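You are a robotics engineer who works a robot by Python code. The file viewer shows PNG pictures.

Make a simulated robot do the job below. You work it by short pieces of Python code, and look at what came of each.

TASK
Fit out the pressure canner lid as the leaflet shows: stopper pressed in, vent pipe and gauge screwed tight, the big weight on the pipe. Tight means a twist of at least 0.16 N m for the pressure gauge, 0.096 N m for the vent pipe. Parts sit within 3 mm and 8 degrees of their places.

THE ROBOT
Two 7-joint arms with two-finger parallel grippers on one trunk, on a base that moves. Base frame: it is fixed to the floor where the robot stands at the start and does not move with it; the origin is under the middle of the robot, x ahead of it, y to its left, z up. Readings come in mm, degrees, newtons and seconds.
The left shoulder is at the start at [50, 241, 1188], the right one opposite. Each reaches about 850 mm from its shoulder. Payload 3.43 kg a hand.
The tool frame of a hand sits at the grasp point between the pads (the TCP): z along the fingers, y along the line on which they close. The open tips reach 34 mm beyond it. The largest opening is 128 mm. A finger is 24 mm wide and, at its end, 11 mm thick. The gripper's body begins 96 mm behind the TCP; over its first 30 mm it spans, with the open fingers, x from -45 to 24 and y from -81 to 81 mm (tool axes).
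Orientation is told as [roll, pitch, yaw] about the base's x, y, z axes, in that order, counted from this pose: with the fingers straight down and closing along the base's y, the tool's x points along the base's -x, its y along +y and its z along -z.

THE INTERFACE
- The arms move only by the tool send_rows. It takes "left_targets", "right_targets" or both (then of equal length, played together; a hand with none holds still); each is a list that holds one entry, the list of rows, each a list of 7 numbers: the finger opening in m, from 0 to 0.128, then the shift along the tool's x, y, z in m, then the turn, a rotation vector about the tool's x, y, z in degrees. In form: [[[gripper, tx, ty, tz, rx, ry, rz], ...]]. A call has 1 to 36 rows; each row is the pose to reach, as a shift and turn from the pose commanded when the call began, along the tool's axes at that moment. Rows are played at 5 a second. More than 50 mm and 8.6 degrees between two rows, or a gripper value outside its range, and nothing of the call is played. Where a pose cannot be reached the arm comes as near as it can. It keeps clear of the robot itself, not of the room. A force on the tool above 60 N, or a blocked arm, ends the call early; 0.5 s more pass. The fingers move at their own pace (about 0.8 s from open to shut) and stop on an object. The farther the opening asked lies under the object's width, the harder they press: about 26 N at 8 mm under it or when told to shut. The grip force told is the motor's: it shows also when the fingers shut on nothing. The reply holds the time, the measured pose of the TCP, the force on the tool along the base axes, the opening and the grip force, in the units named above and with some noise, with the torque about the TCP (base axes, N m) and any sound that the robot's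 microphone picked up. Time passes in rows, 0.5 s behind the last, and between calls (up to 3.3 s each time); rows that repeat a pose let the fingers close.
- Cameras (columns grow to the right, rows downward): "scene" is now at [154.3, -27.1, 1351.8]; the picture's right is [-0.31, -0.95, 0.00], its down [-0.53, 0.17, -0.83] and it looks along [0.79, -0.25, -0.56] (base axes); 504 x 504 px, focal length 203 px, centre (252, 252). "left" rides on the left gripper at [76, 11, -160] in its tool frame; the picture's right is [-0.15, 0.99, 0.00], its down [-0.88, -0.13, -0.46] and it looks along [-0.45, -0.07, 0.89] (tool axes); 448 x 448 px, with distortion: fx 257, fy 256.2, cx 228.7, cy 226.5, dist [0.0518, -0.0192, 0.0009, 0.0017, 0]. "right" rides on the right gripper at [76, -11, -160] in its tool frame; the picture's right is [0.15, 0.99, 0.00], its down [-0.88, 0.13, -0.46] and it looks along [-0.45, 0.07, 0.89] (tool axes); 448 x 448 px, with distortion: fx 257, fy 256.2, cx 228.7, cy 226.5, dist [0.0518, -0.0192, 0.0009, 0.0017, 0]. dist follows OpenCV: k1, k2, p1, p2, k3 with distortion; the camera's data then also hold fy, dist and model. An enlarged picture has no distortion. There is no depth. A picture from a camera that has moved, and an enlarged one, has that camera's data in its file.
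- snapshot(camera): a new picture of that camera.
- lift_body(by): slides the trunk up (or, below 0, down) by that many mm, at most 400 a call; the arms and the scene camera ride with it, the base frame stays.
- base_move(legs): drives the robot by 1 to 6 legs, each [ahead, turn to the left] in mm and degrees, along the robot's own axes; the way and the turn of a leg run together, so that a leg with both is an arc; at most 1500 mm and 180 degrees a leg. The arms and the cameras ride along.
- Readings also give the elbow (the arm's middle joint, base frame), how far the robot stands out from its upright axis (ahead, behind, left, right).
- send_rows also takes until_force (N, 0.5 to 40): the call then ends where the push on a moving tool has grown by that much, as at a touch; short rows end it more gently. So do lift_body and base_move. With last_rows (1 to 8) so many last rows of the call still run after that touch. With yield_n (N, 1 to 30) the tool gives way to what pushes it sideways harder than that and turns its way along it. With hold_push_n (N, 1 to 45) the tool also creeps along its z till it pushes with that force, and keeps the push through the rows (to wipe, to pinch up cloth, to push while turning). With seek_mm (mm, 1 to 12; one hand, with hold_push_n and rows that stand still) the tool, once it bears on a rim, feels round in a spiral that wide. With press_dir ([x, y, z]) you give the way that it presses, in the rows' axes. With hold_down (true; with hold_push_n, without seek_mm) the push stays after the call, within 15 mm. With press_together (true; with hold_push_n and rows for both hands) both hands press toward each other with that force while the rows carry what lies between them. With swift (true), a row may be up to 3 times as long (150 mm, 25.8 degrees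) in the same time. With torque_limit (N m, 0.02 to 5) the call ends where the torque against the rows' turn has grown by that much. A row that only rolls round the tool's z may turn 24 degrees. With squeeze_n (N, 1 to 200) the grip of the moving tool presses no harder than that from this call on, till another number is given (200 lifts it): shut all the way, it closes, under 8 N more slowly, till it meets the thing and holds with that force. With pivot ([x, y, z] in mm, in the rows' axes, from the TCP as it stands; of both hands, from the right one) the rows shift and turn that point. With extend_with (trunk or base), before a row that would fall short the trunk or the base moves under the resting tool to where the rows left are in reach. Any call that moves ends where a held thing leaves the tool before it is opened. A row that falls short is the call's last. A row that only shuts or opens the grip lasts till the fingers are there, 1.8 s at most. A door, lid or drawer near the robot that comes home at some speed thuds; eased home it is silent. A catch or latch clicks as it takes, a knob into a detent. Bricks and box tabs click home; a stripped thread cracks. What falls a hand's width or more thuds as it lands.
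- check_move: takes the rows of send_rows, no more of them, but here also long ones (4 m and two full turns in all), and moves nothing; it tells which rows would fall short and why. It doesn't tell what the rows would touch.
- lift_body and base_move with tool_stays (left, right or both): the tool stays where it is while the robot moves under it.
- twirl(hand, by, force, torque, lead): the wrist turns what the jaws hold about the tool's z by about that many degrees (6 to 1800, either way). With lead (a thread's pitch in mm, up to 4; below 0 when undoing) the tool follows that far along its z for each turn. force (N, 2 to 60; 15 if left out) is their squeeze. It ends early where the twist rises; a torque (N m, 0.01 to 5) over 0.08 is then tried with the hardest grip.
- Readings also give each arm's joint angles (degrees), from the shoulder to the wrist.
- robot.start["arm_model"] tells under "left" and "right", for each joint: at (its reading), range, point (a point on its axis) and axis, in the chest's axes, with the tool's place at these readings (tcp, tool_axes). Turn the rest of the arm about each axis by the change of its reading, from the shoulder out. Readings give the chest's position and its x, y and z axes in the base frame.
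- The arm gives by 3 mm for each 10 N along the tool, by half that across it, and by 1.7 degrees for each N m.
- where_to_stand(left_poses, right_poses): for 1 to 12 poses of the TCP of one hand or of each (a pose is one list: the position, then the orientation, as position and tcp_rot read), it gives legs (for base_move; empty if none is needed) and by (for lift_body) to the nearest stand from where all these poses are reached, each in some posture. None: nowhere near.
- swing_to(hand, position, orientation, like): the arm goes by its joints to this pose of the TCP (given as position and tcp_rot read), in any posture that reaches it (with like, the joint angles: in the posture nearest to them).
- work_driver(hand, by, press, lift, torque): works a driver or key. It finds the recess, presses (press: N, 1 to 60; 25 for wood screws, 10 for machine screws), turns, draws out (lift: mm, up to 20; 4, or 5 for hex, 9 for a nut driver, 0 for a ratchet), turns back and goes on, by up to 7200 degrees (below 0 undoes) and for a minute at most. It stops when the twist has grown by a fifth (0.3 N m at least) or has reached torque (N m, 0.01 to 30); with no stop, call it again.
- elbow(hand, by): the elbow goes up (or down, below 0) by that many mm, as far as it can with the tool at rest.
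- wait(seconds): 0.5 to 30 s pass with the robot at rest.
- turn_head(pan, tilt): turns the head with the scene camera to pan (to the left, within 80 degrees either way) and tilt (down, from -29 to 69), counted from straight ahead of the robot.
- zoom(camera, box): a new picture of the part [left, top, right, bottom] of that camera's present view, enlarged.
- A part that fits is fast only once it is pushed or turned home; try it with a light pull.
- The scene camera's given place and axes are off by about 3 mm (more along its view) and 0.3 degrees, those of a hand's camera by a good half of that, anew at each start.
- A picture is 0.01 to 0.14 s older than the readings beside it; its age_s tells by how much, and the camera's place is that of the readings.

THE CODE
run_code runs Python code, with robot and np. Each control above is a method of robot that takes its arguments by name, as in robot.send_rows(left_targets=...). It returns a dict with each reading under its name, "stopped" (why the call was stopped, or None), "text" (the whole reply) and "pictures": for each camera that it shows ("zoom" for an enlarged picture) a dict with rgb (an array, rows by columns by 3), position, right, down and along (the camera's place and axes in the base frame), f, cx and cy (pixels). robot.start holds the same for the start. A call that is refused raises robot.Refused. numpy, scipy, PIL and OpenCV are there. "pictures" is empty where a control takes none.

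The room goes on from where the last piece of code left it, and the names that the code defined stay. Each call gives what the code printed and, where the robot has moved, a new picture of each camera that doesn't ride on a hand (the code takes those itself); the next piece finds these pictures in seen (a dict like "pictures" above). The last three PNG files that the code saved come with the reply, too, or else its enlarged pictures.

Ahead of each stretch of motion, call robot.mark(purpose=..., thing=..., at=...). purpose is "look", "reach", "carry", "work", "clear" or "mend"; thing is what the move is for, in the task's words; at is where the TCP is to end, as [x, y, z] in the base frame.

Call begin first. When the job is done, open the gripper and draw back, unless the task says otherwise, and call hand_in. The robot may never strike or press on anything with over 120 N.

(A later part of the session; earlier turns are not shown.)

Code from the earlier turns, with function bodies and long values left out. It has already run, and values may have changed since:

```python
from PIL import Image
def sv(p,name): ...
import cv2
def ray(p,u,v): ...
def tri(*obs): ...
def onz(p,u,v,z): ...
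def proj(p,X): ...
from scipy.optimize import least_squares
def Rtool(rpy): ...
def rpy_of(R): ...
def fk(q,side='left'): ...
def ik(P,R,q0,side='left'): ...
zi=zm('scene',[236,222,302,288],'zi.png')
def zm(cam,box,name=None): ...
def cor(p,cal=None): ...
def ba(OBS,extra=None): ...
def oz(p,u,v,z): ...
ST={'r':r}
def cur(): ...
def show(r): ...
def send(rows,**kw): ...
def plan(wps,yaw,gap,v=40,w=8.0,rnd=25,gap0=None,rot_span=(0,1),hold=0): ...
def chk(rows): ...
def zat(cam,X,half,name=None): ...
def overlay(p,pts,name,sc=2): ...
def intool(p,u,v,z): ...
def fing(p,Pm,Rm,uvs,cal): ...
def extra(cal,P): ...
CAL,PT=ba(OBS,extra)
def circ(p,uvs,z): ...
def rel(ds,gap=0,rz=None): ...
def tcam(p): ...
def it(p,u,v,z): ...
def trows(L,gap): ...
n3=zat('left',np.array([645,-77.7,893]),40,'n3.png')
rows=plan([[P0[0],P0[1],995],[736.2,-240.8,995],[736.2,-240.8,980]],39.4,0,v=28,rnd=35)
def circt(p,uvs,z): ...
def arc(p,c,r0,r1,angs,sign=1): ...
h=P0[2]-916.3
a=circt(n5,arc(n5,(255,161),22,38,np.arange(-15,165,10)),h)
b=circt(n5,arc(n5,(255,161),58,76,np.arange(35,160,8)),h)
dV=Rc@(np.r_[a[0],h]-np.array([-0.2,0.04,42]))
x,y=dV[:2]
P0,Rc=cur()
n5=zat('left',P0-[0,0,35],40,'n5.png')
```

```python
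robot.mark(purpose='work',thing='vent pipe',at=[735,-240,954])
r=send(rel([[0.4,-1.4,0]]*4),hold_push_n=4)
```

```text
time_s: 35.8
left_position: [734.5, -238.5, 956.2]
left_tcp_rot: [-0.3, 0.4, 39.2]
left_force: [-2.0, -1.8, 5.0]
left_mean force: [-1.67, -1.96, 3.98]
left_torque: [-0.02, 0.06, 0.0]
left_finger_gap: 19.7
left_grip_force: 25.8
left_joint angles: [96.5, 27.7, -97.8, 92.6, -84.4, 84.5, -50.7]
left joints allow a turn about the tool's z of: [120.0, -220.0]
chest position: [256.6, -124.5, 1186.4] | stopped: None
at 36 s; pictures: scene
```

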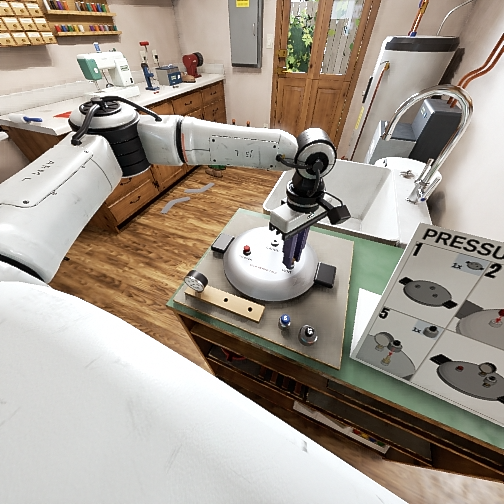

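```python
r=send(rel([[-.5,-.6,0],[-.8,-1,0],[-.8,-1,0],[-.8,-1,0],[-.8,-1,0],[-.8,-1,.5],[-.8,-1,1],[-.8,-1,1.3],[-.8,-1,1.3]],rz=[8,24,42,60,78,94,106,112,112]),torque_limit=0.15)
P0,Rc=cur()
n5=zat('left',P0-[0,0,35],40,'n5.png')
n6=zat('scene',PT['pV'],18,'n6.png')
```

```text
time_s: 37.7
left_position: [736.6, -239.3, 955.9]
left_tcp_rot: [-0.2, -0.1, -72.6]
left_force: [-2.7, 2.5, 1.1]
left_torque: [0.03, 0.02, 0.0]
left_finger_gap: 19.7
left_grip_force: 26.5
left_joint angles: [93.9, 27.7, -94.5, 92.2, -86.4, 87.0, -162.5]
left joints allow a turn about the tool's z of: [10.0, -350.0]
chest position: [257.0, -124.4, 1188.9] | stopped: None
at 38 s; pictures: scene, n5.png, n6.png
```

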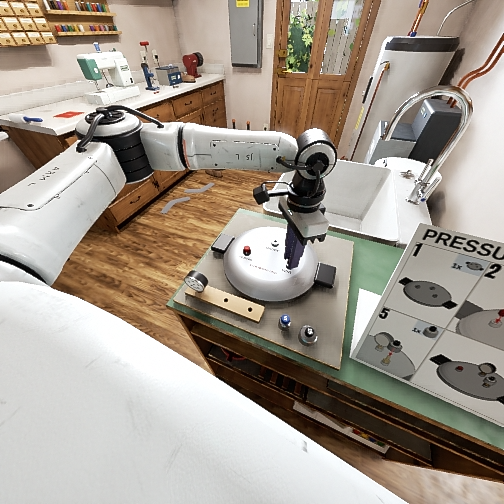

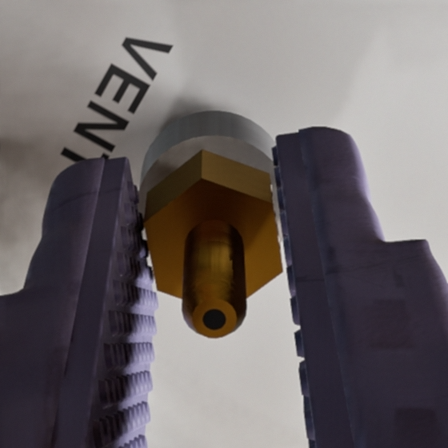

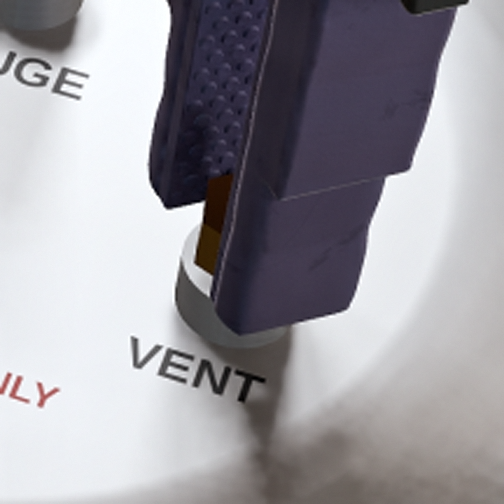

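```python
robot.mark(purpose='work',thing='vent pipe',at=[735.5,-239,954])
r=robot.twirl(hand='left',by=1080,force=15,torque=0.135,lead=1.0);ST['r']=r;show(r)
P0,Rc=cur()
n7=zat('left',P0-[0,0,35],40,'n7.png')
n8=zat('scene',PT['pV'],18,'n8.png')
```

```text
time_s: 87.9
left_position: [736.2, -239.5, 953.9]
left_tcp_rot: [-0.3, 0.2, 78.8]
left_force: [-0.2, -0.5, -0.2]
left_mean force: [0.09, -0.11, 0.02]
left_torque: [0.03, 0.02, 0.01]
left_finger_gap: 32.7
left_grip_force: 0.0
left_joint angles: [82.7, 27.2, -79.7, 92.7, -96.5, 96.9, -10.9]
chest position: [257.4, -124.6, 1188.9]
fingers rolled: 986.0
strokes: 8
stopped: the twist at the wrist rose to the torque asked for | stopped: the twist at the wrist rose to the torque asked for
at 88 s; pictures: scene, n7.png, n8.png
```

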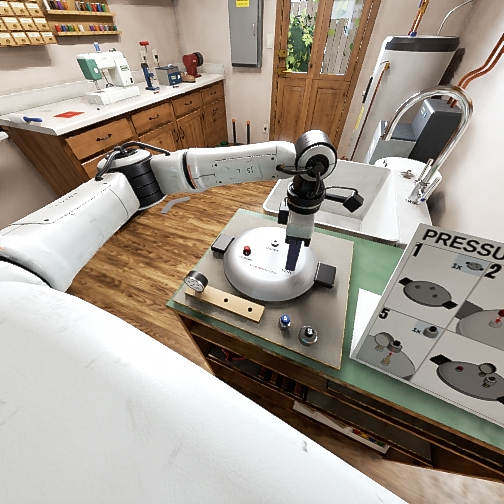

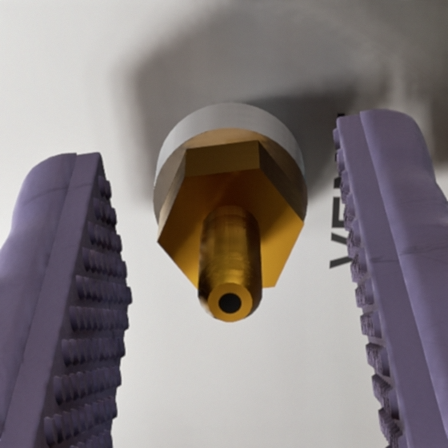

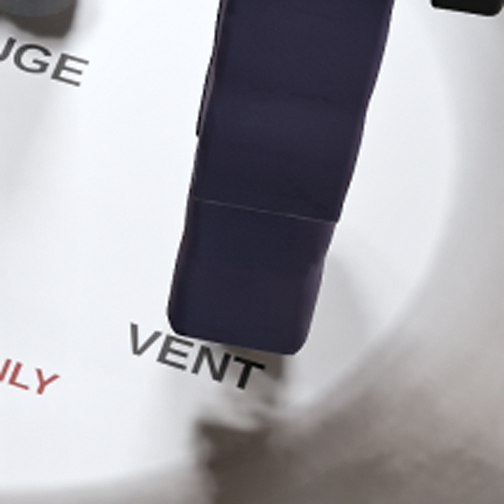

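```python
h=P0[2]-916.3
print('tip',it(n7,230,302,h-34.7),'bottom corners',it(n7,186,148,h),it(n7,258,140,h))
hx=[it(n7,u,v,h-12) for u,v in [(184,176),(261,168),(304,221),(276,286),(157,241)]];print(hx)
c=(hx[2]+hx[4])/2;angs=[np.degrees(np.arctan2(*(p-c)[1::-1])) for p in hx];print(c,angs,np.mod(angs,60))
print(circt(n7,[(153,200),(165,163),(190,138),(225,127),(260,132),(290,154),(305,185)],h))
print('lid',oz(zm('scene',[236,222,302,288],'zi2.png'),301,147.5,915),oz(zi,301,147.5,915))
```

```text
tip [ 0.37 -0.09  2.9 ] bottom corners [ 9.76 -5.08 37.6 ] [ 9.45  5.52 37.6 ]
[array([ 9.84, -5.07, 25.6 ]), array([ 9.46,  5.67, 25.6 ]), array([ 0.76, 10.62, 25.6 ]), array([-8.66,  5.43, 25.6 ]), array([  0.75, -10.4 ,  25.6 ])]
[ 0.75  0.11 25.6 ] [np.float64(-29.709149587164912), np.float64(32.54229605633442), np.float64(89.9705117371193), np.float64(150.55915028368062), np.float64(-90.02948826288072)] [30.29 32.54 29.97 30.56 29.97]
(array([0.72, 0.16]), np.float64(22.78882721498693))
lid [ 817.7 -203.1  915. ] [ 817.7 -203.2  915. ]
at 88 s; pictures: zi2.png
```

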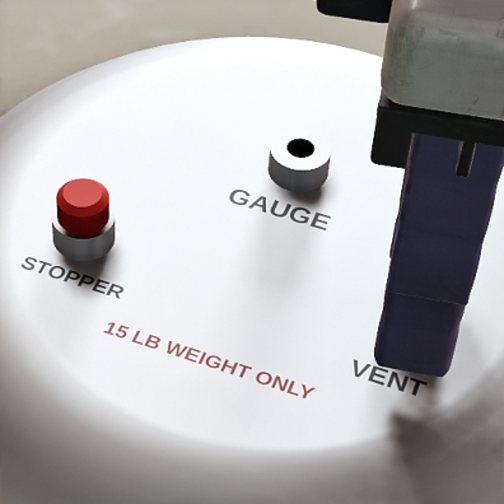

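```python
robot.mark(purpose='work',thing='vent pipe',at=[736.2,-239.5,954])
r=send(trows([(0,0,0,0)],0),squeeze_n=200)
r=send(trows([(0,0,0,0.6*k) for k in range(1,11)],0),torque_limit=0.13)
```

```text
time_s: 88.7
left_position: [736.3, -239.5, 953.8]
left_tcp_rot: [-0.3, 0.2, 78.8]
left_force: [0.5, -0.1, 0.3]
left_mean force: [0.44, -0.38, 0.02]
left_torque: [0.01, 0.04, 0.01]
left_finger_gap: 17.3
left_grip_force: 25.7
left_joint angles: [82.6, 27.2, -79.7, 92.7, -96.5, 96.9, -10.9]
left joints allow a turn about the tool's z of: [160.0, -180.0]
chest position: [257.4, -124.7, 1188.9] | stopped: None
time_s: 89.8
left_position: [736.3, -239.4, 953.8]
left_tcp_rot: [-0.2, 0.3, 77.9]
left_force: [0.4, 1.3, 0.1]
left_torque: [0.02, 0.0, -0.03]
left_finger_gap: 17.2
left_grip_force: 25.7
left_joint angles: [82.7, 27.2, -79.7, 92.6, -96.4, 96.9, -11.9]
left joints allow a turn about the tool's z of: [160.0, -190.0]
chest position: [257.4, -124.7, 1188.9]
stopped in row 3 (left hand): the torque grew by the amount asked; the commanded pose is now the measured one | stopped: stopped in row 3 (left hand): the torque grew by the amount asked; the commanded pose is now the measured one
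at 90 s; pictures: scene
```

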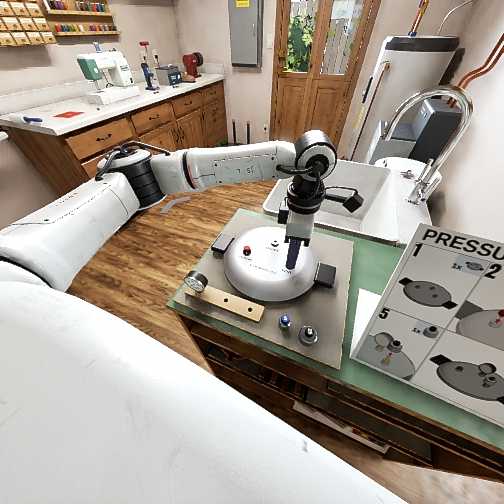

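```python
robot.mark(purpose='clear',thing='vent pipe',at=[736.3,-239.4,1005])
r=send(rel([[0,0,0]],gap=46))
P0,Rc=cur()
rows=plan([[P0[0],P0[1],1015],[670.5,-6.2,1015],[670.5,-6.2,976]],69.8,46,v=36,rnd=25)
print(len(rows));chk(rows)
robot.mark(purpose='reach',thing='pressure gauge',at=[670.5,-6.2,944])
r=send(rows)
g1=zat('left',np.array([670.5,-6.2,920]),60,'g1.png')
g2=zat('scene',np.array([670.5,-6.2,920]),28,'g2.png')
n8=zat('scene',PT['pV']+[0,0,10],18,'n8.png')
```

```text
time_s: 90.5
left_position: [736.4, -239.5, 953.9]
left_tcp_rot: [-0.2, 0.3, 77.9]
left_force: [-1.3, -0.4, 0.0]
left_mean force: [-0.11, 0.0, -0.14]
left_torque: [-0.02, 0.02, 0.01]
left_finger_gap: 46.0
left_grip_force: 0.0
left_joint angles: [82.7, 27.2, -79.7, 92.6, -96.4, 96.9, -11.9]
left joints allow a turn about the tool's z of: [160.0, -190.0]
chest position: [257.4, -124.6, 1188.9] | stopped: None
12
every row is in reach
time_s: 93.4
left_position: [671.1, -7.9, 976.2]
left_tcp_rot: [0.1, -0.2, 69.8]
left_force: [0.8, -0.8, -0.6]
left_torque: [0.01, 0.02, 0.0]
left_finger_gap: 46.0
left_grip_force: 0.1
left_joint angles: [82.6, 73.8, -75.9, 133.9, -86.7, 96.7, -24.2]
left joints allow a turn about the tool's z of: [140.0, -190.0]
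chest position: [258.1, -124.6, 1186.9] | stopped: None
at 93 s; pictures: scene, g1.png, g2.png, n8.png
```

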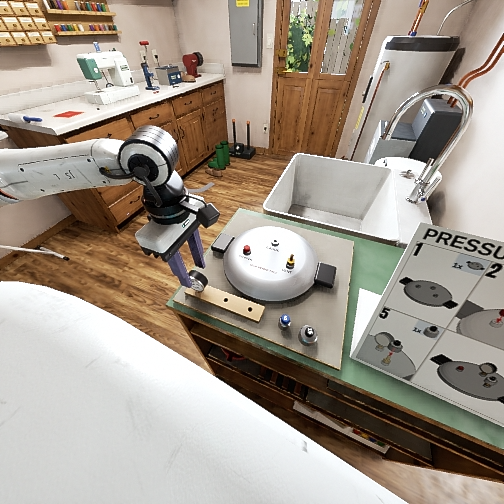

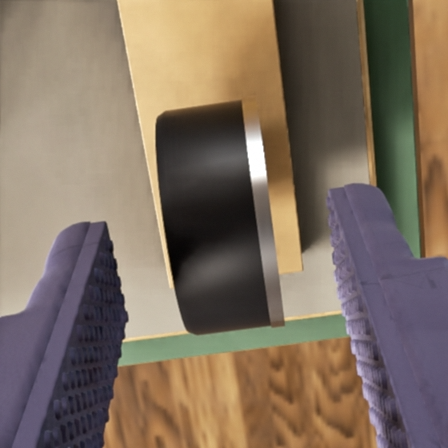

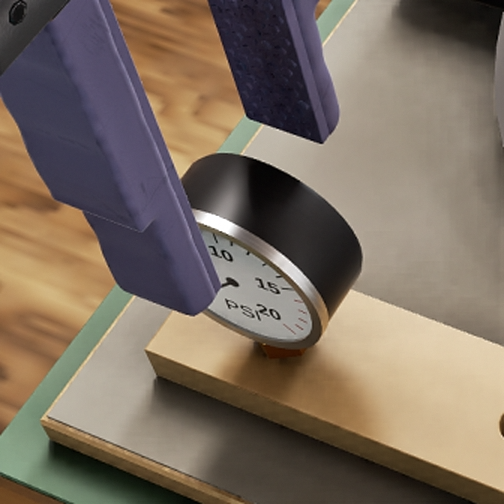

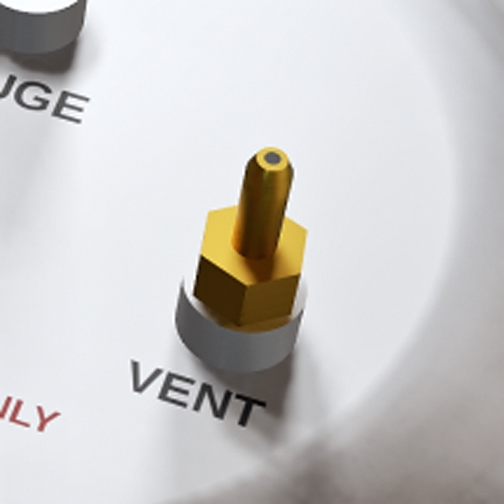

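```python
P0,Rc=cur()
def gauge_mid(p,near,far,zc):
    ds=[ray(tcam(p),*uv) for uv in near+far];o=ds[0][0]
    an=[np.arctan2(d[0],d[2]) for _,d in ds];a1=np.mean(an[:2]);a2=np.mean(an[2:]);am=(a1+a2)/2
    D=(zc-o[2])/np.cos(am);R=D*np.sin(abs(a1-a2)/2);L=np.sqrt(D*D-R*R)
    Q=np.array([o+d*L/np.hypot(d[0],d[2]) for _,d in ds])
    yaw=np.degrees(np.arctan2(Q[:2,1].mean()-Q[2:,1].mean(),Q[:2,0].mean()-Q[2:,0].mean()))
    print('x',round(o[0]+D*np.sin(am),2),'y',Q[:,1].mean().round(2),'R',round(R,2),'ys',Q[:,1],'turn',round(yaw,2))
for z in (918,919.5,921): gauge_mid(g1,[(158,112),(256,99)],[(187,335),(285,325)],P0[2]-z)
print('rack far corners',it(g1,302,271,P0[2]-876.3),it(g1,273,0,P0[2]-876.3),it(g1,118,0,P0[2]-876.3))
print(Rc.T@(PT['rFL']-PT['hub']), PT['hub'][2]-PT['rFL'][2])
```

```text
x 0.46 y -0.37 R 27.0 ys [-11.82  11.47 -12.51  11.39] turn 0.44
x 0.98 y -0.3 R 26.81 ys [-11.67  11.46 -12.36  11.38] turn 0.44
x 1.51 y -0.23 R 26.63 ys [-11.52  11.45 -12.21  11.37] turn 0.44
rack far corners [-33.4   18.68  99.9 ] [43.24 19.29 99.9 ] [ 49.06 -20.53  99.9 ]
[-34.29   8.04  43.55] 43.41298793863689
at 93 s; pictures: none, as the robot has not moved
```

```python
r=send(trows([(.5,-.2,8,0.2),(1.0,-.3,21,0.4),(1.0,-.3,32,0.4)],38))
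r=send(trows([(0,0,0,0)],0),squeeze_n=20)
g3=zat('left',np.array([670.5,-6.2,920]),55,'g3.png')
g4=zat('scene',np.array([670.5,-6.2,920]),28,'g4.png')
```

```text
time_s: 94.4
left_position: [669.0, -7.5, 944.7]
left_tcp_rot: [0.3, -0.3, 69.3]
left_force: [0.4, -0.7, 0.3]
left_torque: [-0.01, -0.01, 0.01]
left_finger_gap: 38.0
left_grip_force: 0.0
left_joint angles: [78.1, 74.0, -78.6, 134.5, -92.3, 92.6, -24.7]
left joints allow a turn about the tool's z of: [140.0, -190.0]
chest position: [258.1, -124.6, 1186.9] | stopped: None
time_s: 95.3
left_position: [670.8, -6.4, 945.4]
left_tcp_rot: [-0.2, -0.2, 69.3]
left_force: [2.5, -1.5, 0.1]
left_mean force: [0.6, -0.67, 0.22]
left_torque: [-0.06, -0.19, -0.02]
left_finger_gap: 22.0
left_grip_force: 12.6
left_joint angles: [78.1, 74.1, -78.5, 134.6, -92.5, 92.4, -24.7]
left joints allow a turn about the tool's z of: [140.0, -190.0]
chest position: [258.5, -124.8, 1186.9] | stopped: None
at 95 s; pictures: scene, g3.png, g4.png
```

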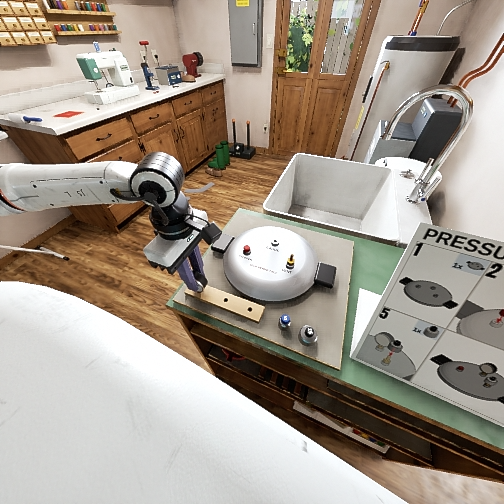

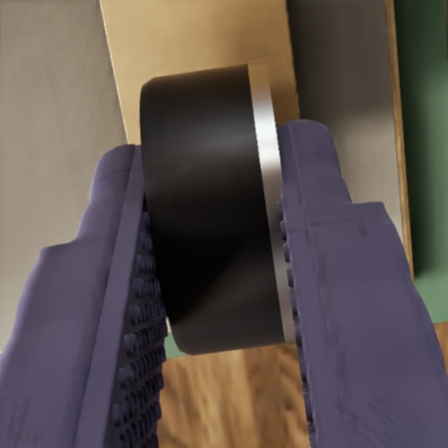

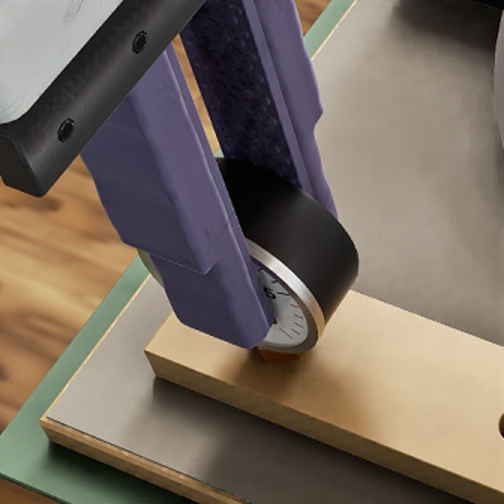

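```python
P0,Rc=cur()
gauge_mid(g3,[(143,81),(267,63)],[(180,355),(299,343)],P0[2]-919.7)
rows=plan([[P0[0],P0[1],1040],[817,-204,1040],[817,-204,1013]],69.7,0,v=32,rnd=40)
print(len(rows),np.array(rows)[:4,1:4]*1000);chk(rows)
robot.mark(purpose='carry',thing='pressure gauge',at=[817,-204,988])
r=send(rows,squeeze_n=200)
P0,Rc=cur()
g5=zat('left',P0-[0,0,35],55,'g5.png')
g6=zat('scene',P0-[0,0,60],22,'g6.png')
```

```text
x -0.82 y 0.37 R 26.94 ys [-11.3   12.54 -11.46  11.72] turn 0.57
15 [[ -0.04  -0.04 -10.89]
 [ -0.09  -0.09 -26.94]
 [ -0.17  -0.17 -47.38]
 [  1.    -2.19 -71.16]]
every row is in reach
time_s: 98.7
left_position: [815.7, -203.5, 1008.7]
left_tcp_rot: [0.3, 0.2, 69.9]
left_force: [-0.3, -0.1, -0.6]
left_torque: [-0.01, 0.0, 0.01]
left_finger_gap: 21.2
left_grip_force: 26.0
left_joint angles: [92.4, 30.6, -83.1, 79.1, -89.3, 98.4, -35.7]
left joints allow a turn about the tool's z of: [130.0, -200.0]
chest position: [258.1, -124.9, 1186.8] | stopped: None
at 99 s; pictures: scene, g5.png, g6.png
```

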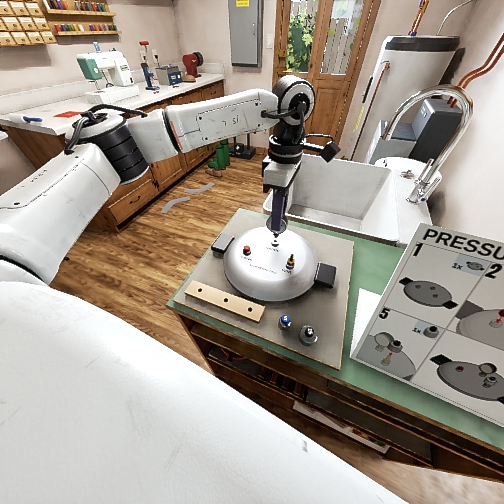

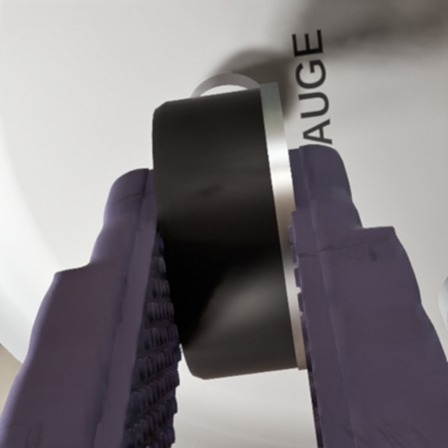

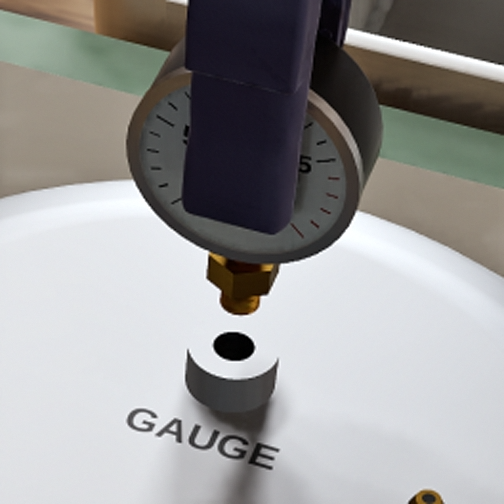

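```python
g7=zat('left',np.array([817,-204,916.3]),38,'g7.png')
gauge_mid(g5,[(154,104),(277,82)],[(192,379),(311,367)],25.7)
Hs=oz(g6,234,346.5,915);print('hole by scene',Hs)
nrm=Rc[:,1]
def onplane(p,u,v,X0,n):
    o,d=ray(cor(p),u,v);return o+d*((X0-o)@n)/(d@n)
st=onplane(g6,239.5,301,Hs,nrm);print('stem end',st,Rc.T@(st-Hs))
hxm=onplane(g6,242.5,277,Hs,nrm);print('hex',Rc.T@(hxm-Hs))
Q=np.array([Rc.T@(onplane(g6,u,v,Hs+11.5*nrm,nrm)-Hs) for u,v in [(126,150),(133,190),(160,231),(200,257),(245,265),(300,254),(341,221),(361,175),(140,97)]])[:,[0,2]]
s=np.linalg.lstsq(np.c_[2*Q,np.ones(len(Q))],(Q**2).sum(1),rcond=None)[0];print('dial centre',s[:2],np.sqrt(s[2]+s[0]**2+s[1]**2))
```

```text
x -0.44 y 0.25 R 27.19 ys [-11.46  12.24 -11.46  11.67] turn 0.33
hole by scene [ 817.3 -203.1  915. ]
stem end [ 817.38 -203.12  930.85] [  0.04  -0.   -15.85]
hex [  0.09   0.   -23.98]
dial centre [ -1.71 -66.14] 27.843013865425466
at 99 s; pictures: g7.png
```

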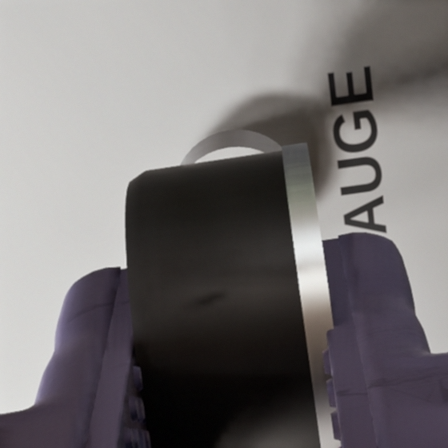

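```python
def lean(p,pairs,X0,n):
    for a,b in pairs:
        A=onplane(p,*a,X0,n);B=onplane(p,*b,X0,n);print('lean',np.degrees(np.arctan2(B[2]-A[2],np.linalg.norm((B-A)[:2]))).round(2),Rc.T@((A+B)/2-X0))
lean(g6,[((148,119),(335,159)),((171,203),(303,237))],Hs+11.5*nrm,nrm)
h=P0[2]-916.3
for z,uvs in [(h,[(193,162),(210,151),(232,146.5),(250,147.5),(268,152)]),(h+12,[(180,164),(196,143),(232,129),(260,133),(281,146)])]:
    Q=np.array([it(g7,u,v,z)[:2] for u,v in uvs])
    print(least_squares(lambda c:np.linalg.norm(Q-c,axis=1)-11.45,[0,0]).x)
g8=zat('scene',np.array([817,-203,955]),17,'g8.png')
```

```text
lean 2.93 [ -1.42   0.   -75.98]
lean 0.58 [ -0.23  -0.   -52.01]
[ 0.34 -0.51]
[ 0.25 -0.57]
at 99 s; pictures: g8.png
```

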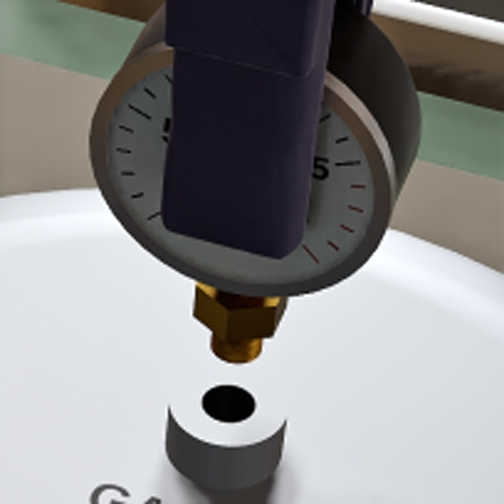

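```python
lean(g8,[((131,109),(360,163)),((123,126),(365,185)),((119,149),(362,209)),((123,173),(355,231)),((132,198),(341,249)),((148,220),(319,263))],Hs+11.5*nrm,nrm)
lean(g8,[((163,230),(286,259))],Hs+22*nrm,nrm)
print(Rc)
```

```text
lean 1.41 [ -0.12   0.   -76.26]
lean 0.99 [ -0.02   0.   -71.91]
lean 0.93 [ -0.18  -0.   -66.48]
lean 0.86 [  0.04   0.   -61.21]
lean 1.43 [  0.06  -0.   -56.14]
lean 1.02 [ -0.05   0.   -51.78]
lean 2.17 [  0.98  -0.   -60.08]
[[-0.34 -0.94 -0.01]
 [-0.94  0.34 -0.  ]
 [ 0.    0.01 -1.  ]]
at 99 s; pictures: none, as the robot has not moved
```

```python
r=send(trows([(.2,-.5,5,0)]+[(.3,-.7,z,0) for z in (10,13.5,16.5,19,21.5,23.5,25.5,27)],0),until_force=4)
P0,Rc=cur()
g5=zat('left',P0-[0,0,35],55,'g5.png')
g8=zat('scene',np.array([817,-203,945]),17,'g8.png')
```

```text
time_s: 101.0
left_position: [816.5, -204.7, 986.4]
left_tcp_rot: [0.3, 0.1, 69.8]
left_force: [-0.5, 0.6, -3.3]
left_torque: [0.1, -0.05, 0.0]
left_finger_gap: 21.2
left_grip_force: 25.9
left_joint angles: [90.4, 30.7, -83.9, 79.4, -90.7, 96.3, -35.7]
left joints allow a turn about the tool's z of: [130.0, -200.0]
chest position: [258.1, -125.0, 1186.8]
stopped in row 9 (left hand): the force on the tool changed by as much as was asked; the commanded pose now lies on the row's line, as far along as the tool got | stopped: stopped in row 9 (left hand): the force on the tool changed by as much as was asked; the commanded pose now lies on the row's line, as far along as the tool got
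at 101 s; pictures: scene, g5.png, g8.png
```

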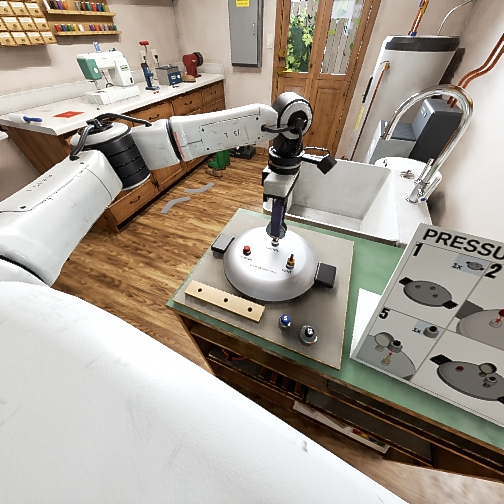

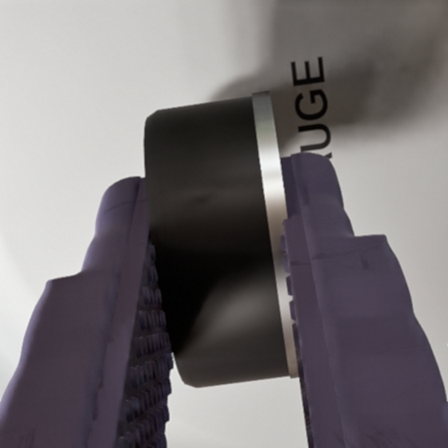

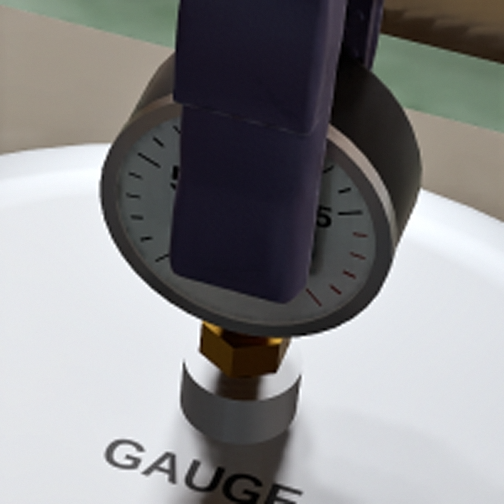

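```python
def prof(A,w):
    for n in range(2,37):
        v=np.minimum(np.minimum(np.arange(1,n+1),np.arange(n,0,-1))/2.2,1);a=np.cumsum(v)/v.sum()*A
        if abs(np.diff(np.r_[0,a])).max()<=w: return a
    raise ValueError
def stroke(A,w,d=(0,0,0),gap=0,**kw):
    a=prof(A,w);P0,Rc=cur();y0=ST['r']['left_tcp_rot'][2]
    r=send(rel([np.array(d)*x/A for x in a],gap=gap,rz=a),**kw)
    t=(y0-r['left_tcp_rot'][2]);t=(t-A/2+180)%360-180+A/2
    return r,t
GH=[g8]
robot.mark(purpose='work',thing='pressure gauge',at=[816.5,-204.7,984])
r,t=stroke(120,16,d=(0,0,-2.4),torque_limit=0.15);TOT=t;print(TOT)
g8=zm('scene',[259,216,293,250],'g8.png');GH.append(g8)
```

```text
time_s: 103.1
left_position: [816.7, -202.5, 987.2]
left_tcp_rot: [0.0, 0.2, -50.1]
left_force: [-3.4, 6.2, 1.7]
left_torque: [-0.02, 0.07, 0.03]
left_finger_gap: 21.2
left_grip_force: 25.7
left_joint angles: [90.1, 30.8, -83.6, 79.5, -91.0, 96.5, -155.6]
left joints allow a turn about the tool's z of: [10.0, -320.0]
chest position: [256.3, -123.2, 1187.6] | stopped: None
119.9
at 103 s; pictures: scene, g8.png
```

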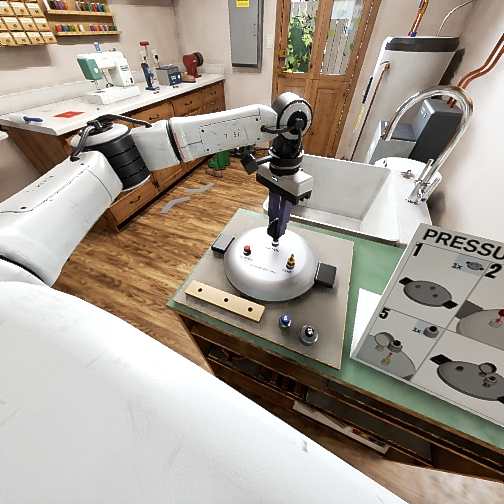

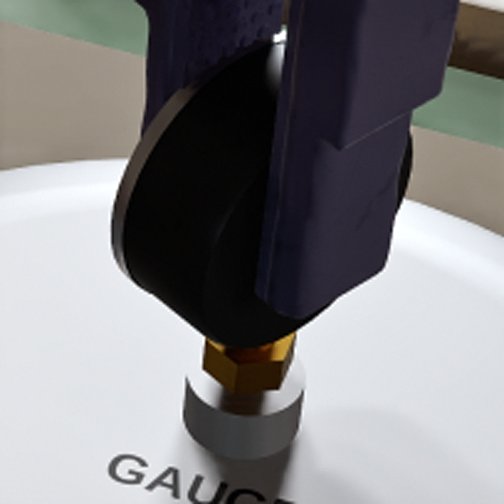

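```python
g5=zm('left',[178,140,288,250],'g5.png')
robot.mark(purpose='work',thing='pressure gauge',at=[816.5,-203.5,987])
a=prof(-180,23.5)
r=send(rel([[-.5,1,0],[-1,2,0.5],[-1,2,0.5]]+[[-1,2,0.5]]*len(a),gap=76,rz=[0,0,0]+list(a)))
g9=zm('left',[178,140,288,250],'g9.png')
g8=zm('scene',[259,216,293,250],'g8.png');GH.append(g8)
```

```text
time_s: 105.9
left_position: [816.7, -202.0, 987.2]
left_tcp_rot: [0.2, 0.0, 129.9]
left_force: [-1.0, 0.4, 1.0]
left_torque: [0.01, 0.0, 0.02]
left_finger_gap: 75.6
left_grip_force: 0.1
left_joint angles: [89.8, 31.2, -83.3, 80.1, -91.2, 96.3, 24.4]
left joints allow a turn about the tool's z of: [190.0, -140.0]
chest position: [257.6, -124.5, 1188.3] | stopped: None
at 106 s; pictures: scene, g5.png, g9.png, g8.png
```

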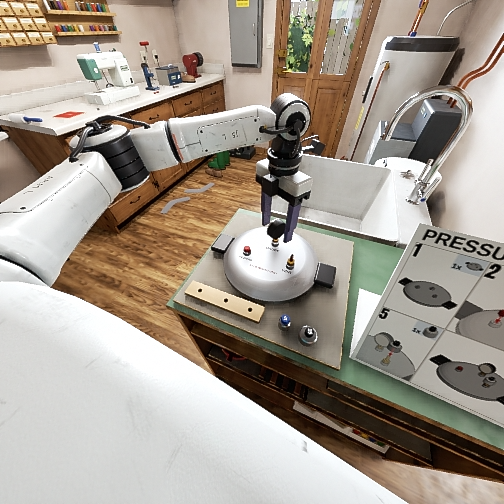

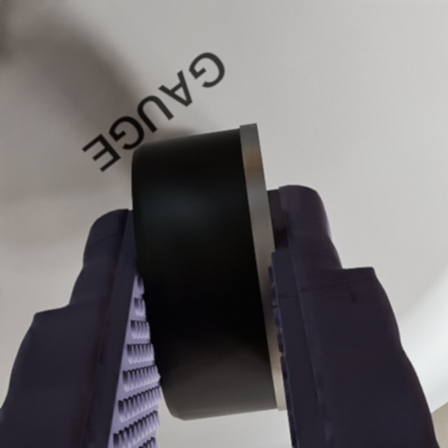

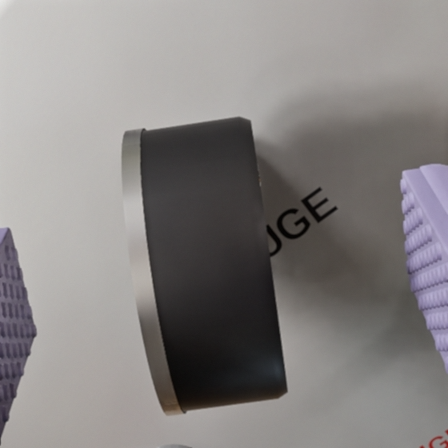

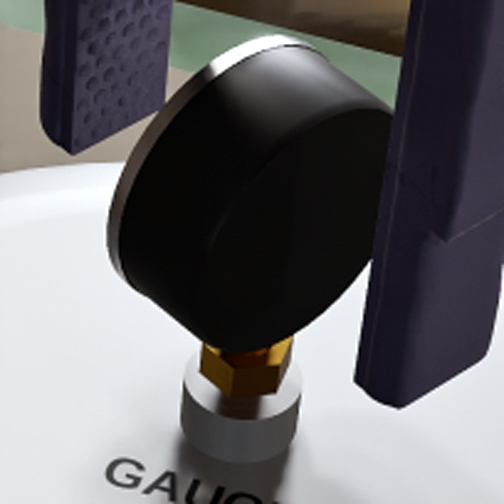

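```python
gauge_mid(g5,[(134,146),(256,123)],[(172,421),(291,408)],25.7)
gauge_mid(g9,[(124,131),(252,116)],[(165,416),(288,396)],25.7)
def lidcheck():
    z=zm('scene',[236,222,302,288]);out=[]
    A=cv2.cvtColor(zi['rgb'],cv2.COLOR_RGB2GRAY);B=cv2.cvtColor(z['rgb'],cv2.COLOR_RGB2GRAY)
    for (x0,y0,x1,y1) in [(100,315,200,375),(220,350,320,405),(15,262,130,305)]:
        m=cv2.matchTemplate(B,A[y0:y1,x0:x1],cv2.TM_CCOEFF_NORMED);_,s,_,l=cv2.minMaxLoc(m)
        out.append(((oz(z,l[0],l[1],903)-oz(zi,x0,y0,903))[:2],round(s,2)))
    print('lid shift',out)
lidcheck()
```

```text
x -0.62 y 0.21 R 27.19 ys [-11.46  12.07 -11.46  11.69] turn 0.22
x 1.53 y -0.63 R 27.31 ys [-12.82  11.49 -12.6   11.42] turn -0.09
lid shift [(array([0.3, 0.1]), 0.95), (array([0.4, 0. ]), 0.86), (array([0.4, 0.1]), 0.94)]
at 106 s; pictures: 189_zoom.png
```

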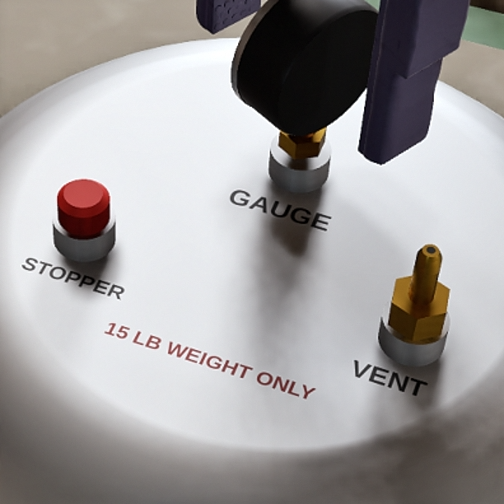

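```python
robot.mark(purpose='work',thing='pressure gauge',at=[817.5,-202,986])
r=send(trows([(.6,-.8,0,0)],0)*5,squeeze_n=9)
r,t=stroke(180,17,d=(0,0,-0.6),torque_limit=0.13);TOT+=t;print(TOT)
g8=zm('scene',[259,216,293,250],'g8.png');GH.append(g8)
```

```text
time_s: 107.4
left_position: [816.6, -202.4, 985.6]
left_tcp_rot: [0.2, 0.0, 130.0]
left_force: [-0.1, 1.0, -0.2]
left_mean force: [0.12, -0.06, 0.12]
left_torque: [-0.03, -0.02, 0.0]
left_finger_gap: 57.8
left_grip_force: 0.1
left_joint angles: [89.8, 31.2, -83.3, 79.8, -91.2, 96.3, 24.3]
left joints allow a turn about the tool's z of: [190.0, -140.0]
chest position: [257.6, -124.5, 1188.3] | stopped: None
time_s: 110.3
left_position: [817.4, -204.0, 986.0]
left_tcp_rot: [-0.1, 0.3, -50.2]
left_force: [-0.9, -1.3, 1.4]
left_torque: [0.05, 0.02, 0.01]
left_finger_gap: 21.7
left_grip_force: 7.5
left_joint angles: [89.6, 30.9, -83.2, 79.5, -91.3, 96.5, -155.8]
left joints allow a turn about the tool's z of: [10.0, -320.0]
chest position: [257.4, -124.6, 1188.4] | stopped: None
300.1
at 110 s; pictures: scene, g8.png
```

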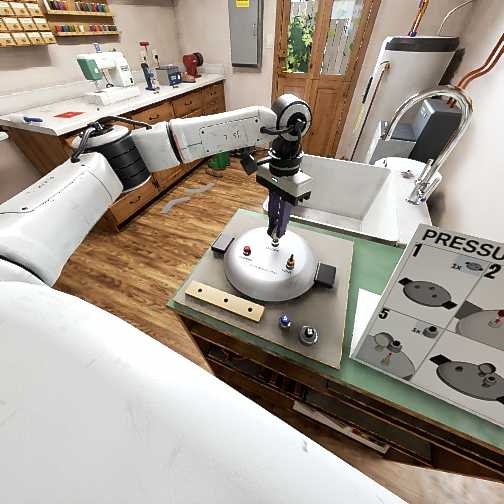

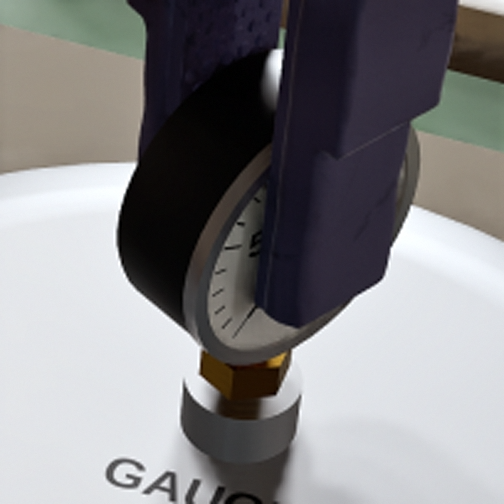

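```python
def shift(A,B,box):
    x0,y0,x1,y1=box;a=cv2.cvtColor(A['rgb'],cv2.COLOR_RGB2GRAY).astype(np.float32);b=cv2.cvtColor(B['rgb'],cv2.COLOR_RGB2GRAY).astype(np.float32)
    m=cv2.matchTemplate(b[y0-20:y1+20,x0-20:x1+20],a[y0:y1,x0:x1],cv2.TM_CCOEFF_NORMED);_,s,_,(i,j)=cv2.minMaxLoc(m)
    q=lambda l,c,r_:(l-r_)/(2*(l-2*c+r_))
    return np.array([i-20+q(*m[j,i-1:i+2]),j-20+q(*m[j-1:j+2,i]),s])
print(shift(GH[2],GH[3],(195,372,290,403)),shift(GH[2],GH[3],(172,405,310,470)))
Image.fromarray(np.hstack([cv2.resize(p['rgb'][320:480,165:315],None,fx=3,fy=3,interpolation=cv2.INTER_CUBIC) for p in GH[1:]])).save('cmp.png')
```

```text
[0.15 2.01 0.99] [ 1.32 -1.37  0.84]
at 110 s; pictures: cmp.png
```

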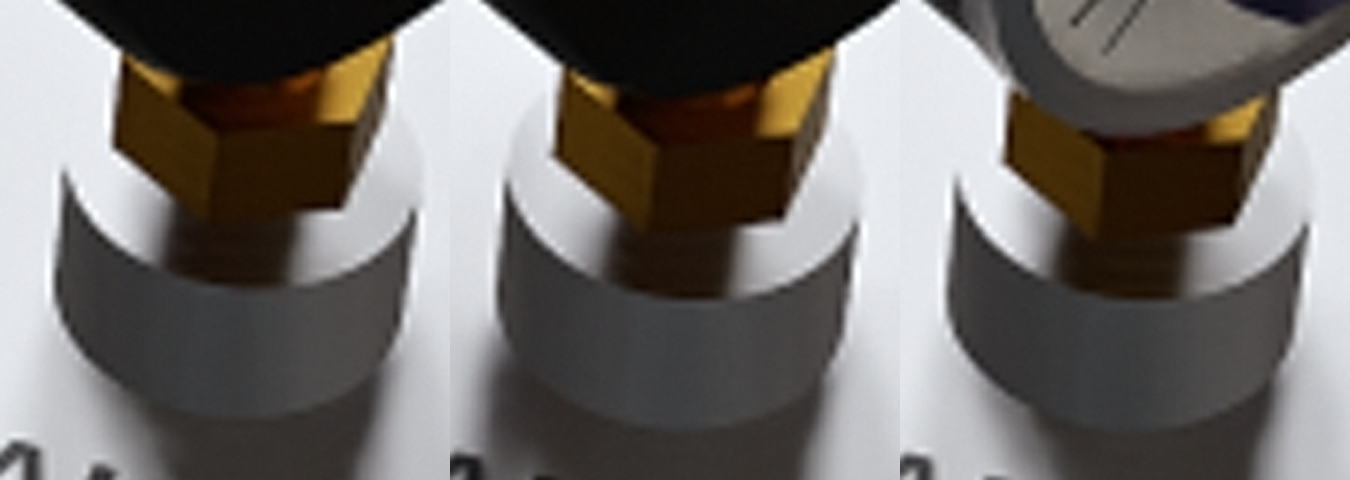

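```python
def regrip(back=180,sq=10,d=(0,0,0)):
    a=list(prof(-back,23.5));n=len(a)
    rows=rel([[0,0,0]]*3+[np.array(d)*(i+1)/n for i in range(n)],gap=74,rz=[0,0,0]+a)
    rows[-1][0]=0.027;rows.append(rows[-1])
    r=robot.send_rows(left_targets=[[[float(x) for x in w] for w in rows]],squeeze_n=200);ST['r']=r
    print('back',r['left_tcp_rot'],r['left_finger_gap'],r['stopped'])
    r=robot.send_rows(left_targets=[[[0.]*7]],squeeze_n=sq);ST['r']=r
    print('shut',r['time_s'],r['left_finger_gap'],r['left_grip_force'],r['left_force'],r['left_torque'],r['stopped'])
    return r
robot.mark(purpose='work',thing='pressure gauge',at=[817,-203.5,985])
for k in range(2):
    r=regrip()
    if r['left_finger_gap']>24: break
    r,t=stroke(180,16,d=(0,0,-0.5),torque_limit=0.13);TOT+=t;print('TOT',TOT)
    g8=zm('scene',[259,216,293,250],'g8.png');GH.append(g8)
    if r['stopped']: break
    print(shift(GH[2],g8,(195,372,290,403)),shift(GH[2],g8,(195,412,290,440)))
```

```text
back [0.3, -0.1, 130.2] 27.3 None
shut 114.7 21.8 7.1 [-1.5, 0.1, 0.3] [0.04, -0.09, -0.03] None
time_s: 117.8
left_position: [817.7, -204.5, 985.5]
left_tcp_rot: [-0.4, 0.0, -50.2]
left_force: [2.0, -2.5, 0.6]
left_torque: [0.03, -0.01, 0.04]
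left_finger_gap: 21.5
left_grip_force: 10.1
left_joint angles: [89.6, 31.1, -83.5, 79.7, -91.2, 95.9, -155.8]
left joints allow a turn about the tool's z of: [10.0, -320.0]
chest position: [257.9, -124.9, 1189.0] | stopped: None
TOT 480.1
[-1.92  7.86  0.96] [1.24 3.39 0.91]
back [0.5, -0.3, 130.0] 27.1 None
shut 122.4 21.8 10.0 [0.9, -0.4, -0.4] [0.01, -0.02, -0.02] None
time_s: 125.4
left_position: [817.5, -205.5, 983.8]
left_tcp_rot: [0.0, -0.1, -50.3]
left_force: [3.8, -2.9, 0.6]
left_torque: [0.0, -0.02, 0.02]
left_finger_gap: 21.8
left_grip_force: 9.7
left_joint angles: [89.0, 31.1, -82.8, 80.1, -92.0, 96.3, -155.6]
left joints allow a turn about the tool's z of: [10.0, -320.0]
chest position: [258.4, -125.0, 1188.7] | stopped: None
TOT 660.4000000000001
[-2.2   8.89  0.89] [ 4.8  -0.03  0.65]
at 125 s; pictures: scene, g8.png
```

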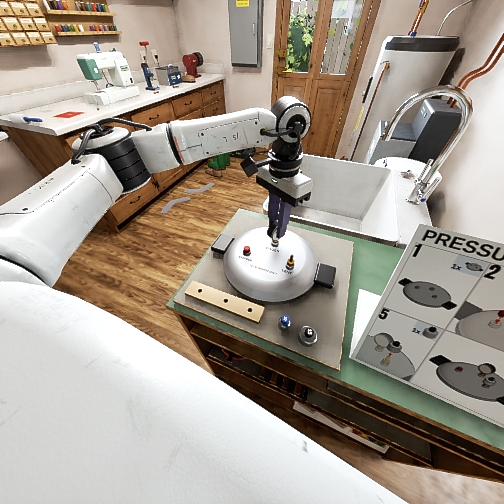

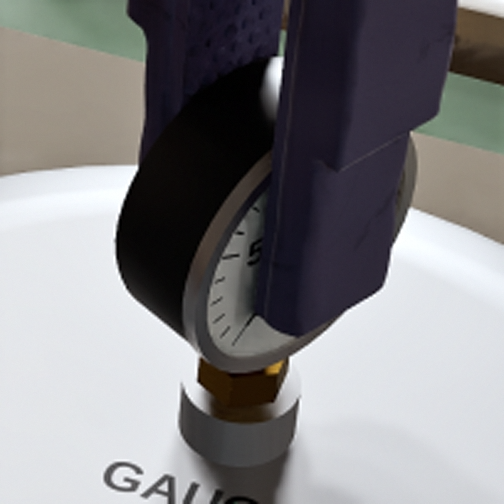

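```python
Image.fromarray(np.hstack([cv2.resize(p['rgb'][350:450,170:310],None,fx=4,fy=4,interpolation=cv2.INTER_CUBIC) for p in (GH[2],GH[-1])])).save('cmp.png')
print(proj(cor(g8),Hs+[0,0,1])-proj(cor(g8),Hs))
lidcheck()
```

```text
[ 0.43 -3.6 ]
lid shift [(array([-0.1,  0.2]), 0.94), (array([-0.1,  0.1]), 0.92), (array([-0.1,  0.2]), 0.94)]
at 125 s; pictures: cmp.png
```

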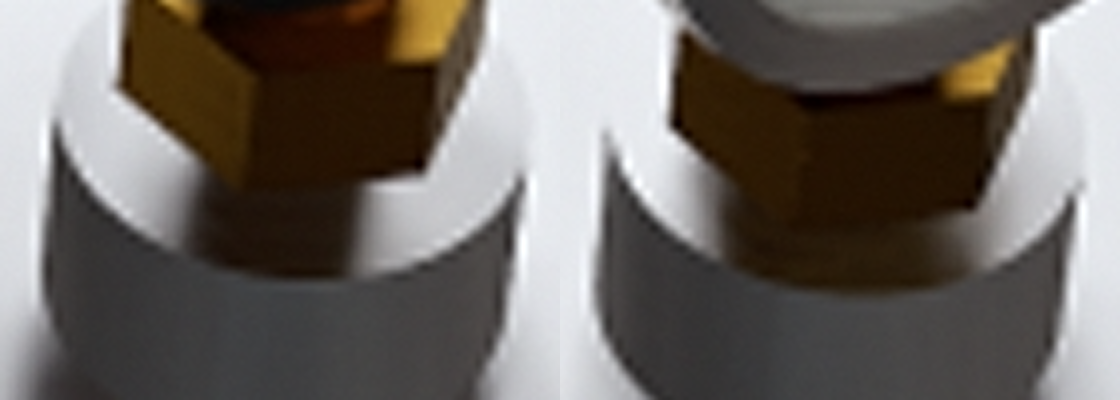

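```python
def gapof(p,hexc,boss,x0):
    T=lambda L:[((u-x0)/4+170,v/4+350) for u,v in L]
    H=[oz(p,u,v,915)[:2] for u,v in T(hexc)];hc=H[0]+H[2]-H[1]
    Q=np.array([oz(p,u,v,915)[:2] for u,v in T(boss)]);b=circ(p,T(boss),915)
    s=least_squares(lambda x:np.concatenate([H[i]-x[:2]-x[2]*np.array([np.cos(x[3]+i*np.pi/3),np.sin(x[3]+i*np.pi/3)]) for i in range(3)]),[*hc,9,2]).x
    o=cor(p)['position'];k=(o[2]-915)/np.linalg.norm(b[0]-o[:2]);print(s,b,(s[:2]-b[0])*k)
gapof(GH[2],[(120,85),(243,190),(422,170)],[(55,130),(130,225),(310,281),(450,250),(525,178)],0)
gapof(GH[-1],[(670,125),(795,226),(974,206)],[(604,140),(680,238),(862,294),(1000,264),(1078,190)],560)
```

```text
[ 820.5  -203.58    8.95    1.74] (array([ 817.98, -203.3 ]), np.float64(23.955247525552483)) [ 2.5  -0.27]
[ 818.92 -203.23    8.91    1.76] (array([ 818.1, -203.1]), np.float64(24.11675264706359)) [ 0.82 -0.14]
at 125 s; pictures: none, as the robot has not moved
```

```python
robot.mark(purpose='work',thing='pressure gauge',at=[817.5,-204.5,983.5])
for k,(w,d) in enumerate([(16,(0.8,-0.7,0)),(9,(0,0,0))]):
    r=regrip(d=d)
    if r['left_finger_gap']>24: break
    r,t=stroke(180,w,d=(0,0,-0.5),torque_limit=0.13);TOT+=t;print('TOT',TOT)
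    g8=zm('scene',[259,216,293,250],'g8.png');GH.append(g8)
    if r['stopped']: break
g5=zm('left',[178,140,288,250],'g5.png')
```

```text
back [0.2, -0.1, 129.7] 27.1 None
shut 130.4 21.7 10.4 [0.4, -0.7, 0.7] [-0.01, -0.03, -0.01] None
time_s: 133.4
left_position: [817.1, -204.1, 983.8]
left_tcp_rot: [-0.3, 0.1, -50.0]
left_force: [0.1, 0.1, 0.0]
left_torque: [-0.01, -0.01, 0.03]
left_finger_gap: 21.6
left_grip_force: 9.6
left_joint angles: [88.3, 30.8, -81.6, 79.5, -92.6, 97.1, -155.7]
left joints allow a turn about the tool's z of: [10.0, -330.0]
chest position: [257.8, -124.7, 1188.7] | stopped: None
TOT 840.1000000000001
back [0.5, 0.0, 129.8] 27.2 None
shut 138.0 22.0 9.9 [-2.5, 0.9, 0.6] [0.01, -0.06, 0.02] None
time_s: 142.8
left_position: [816.5, -204.5, 983.9]
left_tcp_rot: [0.1, 0.2, -50.4]
left_force: [-2.2, -1.1, -0.9]
left_torque: [0.02, -0.02, 0.01]
left_finger_gap: 21.6
left_grip_force: 9.4
left_joint angles: [88.1, 30.7, -81.7, 79.5, -93.0, 97.2, -155.8]
left joints allow a turn about the tool's z of: [10.0, -330.0]
chest position: [256.6, -124.8, 1191.9] | stopped: None
TOT 1020.1000000000001
at 143 s; pictures: scene, g8.png, g5.png
```

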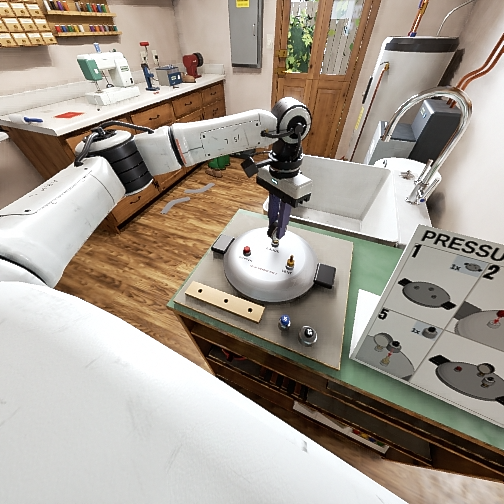

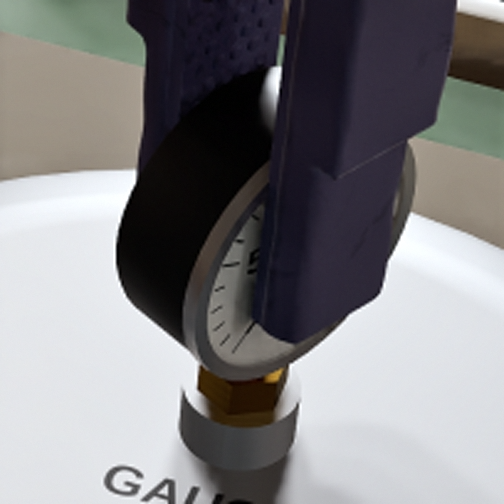

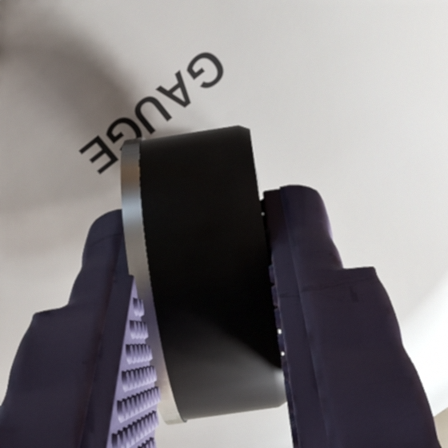

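```python
robot.mark(purpose='work',thing='pressure gauge',at=[816.5,-204.5,983])
r=regrip(d=(-0.5,-0.2,-0.3),sq=12)
r,t=stroke(66,3,d=(0,0,-0.1),torque_limit=0.13);TOT+=t;print('TOT',TOT)
g8=zm('scene',[259,216,293,250],'g8.png');GH.append(g8)
g5=zm('left',[178,140,288,250],'g5.png')
```

```text
back [0.1, 0.1, 129.9] 27.0 None
shut 147.2 21.7 10.7 [0.6, 0.0, -0.8] [0.01, -0.02, 0.0] None
time_s: 151.1
left_position: [817.8, -203.7, 983.6]
left_tcp_rot: [0.0, 0.0, 89.2]
left_force: [0.9, 0.1, 0.3]
left_torque: [0.01, 0.02, -0.12]
left_finger_gap: 21.6
left_grip_force: 10.3
left_joint angles: [88.3, 30.7, -81.3, 79.6, -92.8, 97.4, -16.4]
left joints allow a turn about the tool's z of: [150.0, -190.0]
chest position: [257.7, -123.2, 1186.4]
stopped in row 16 (left hand): the torque grew by the amount asked; the commanded pose is now the measured one | stopped: stopped in row 16 (left hand): the torque grew by the amount asked; the commanded pose is now the measured one
TOT 1060.8000000000002
at 151 s; pictures: scene, g8.png, g5.png
```

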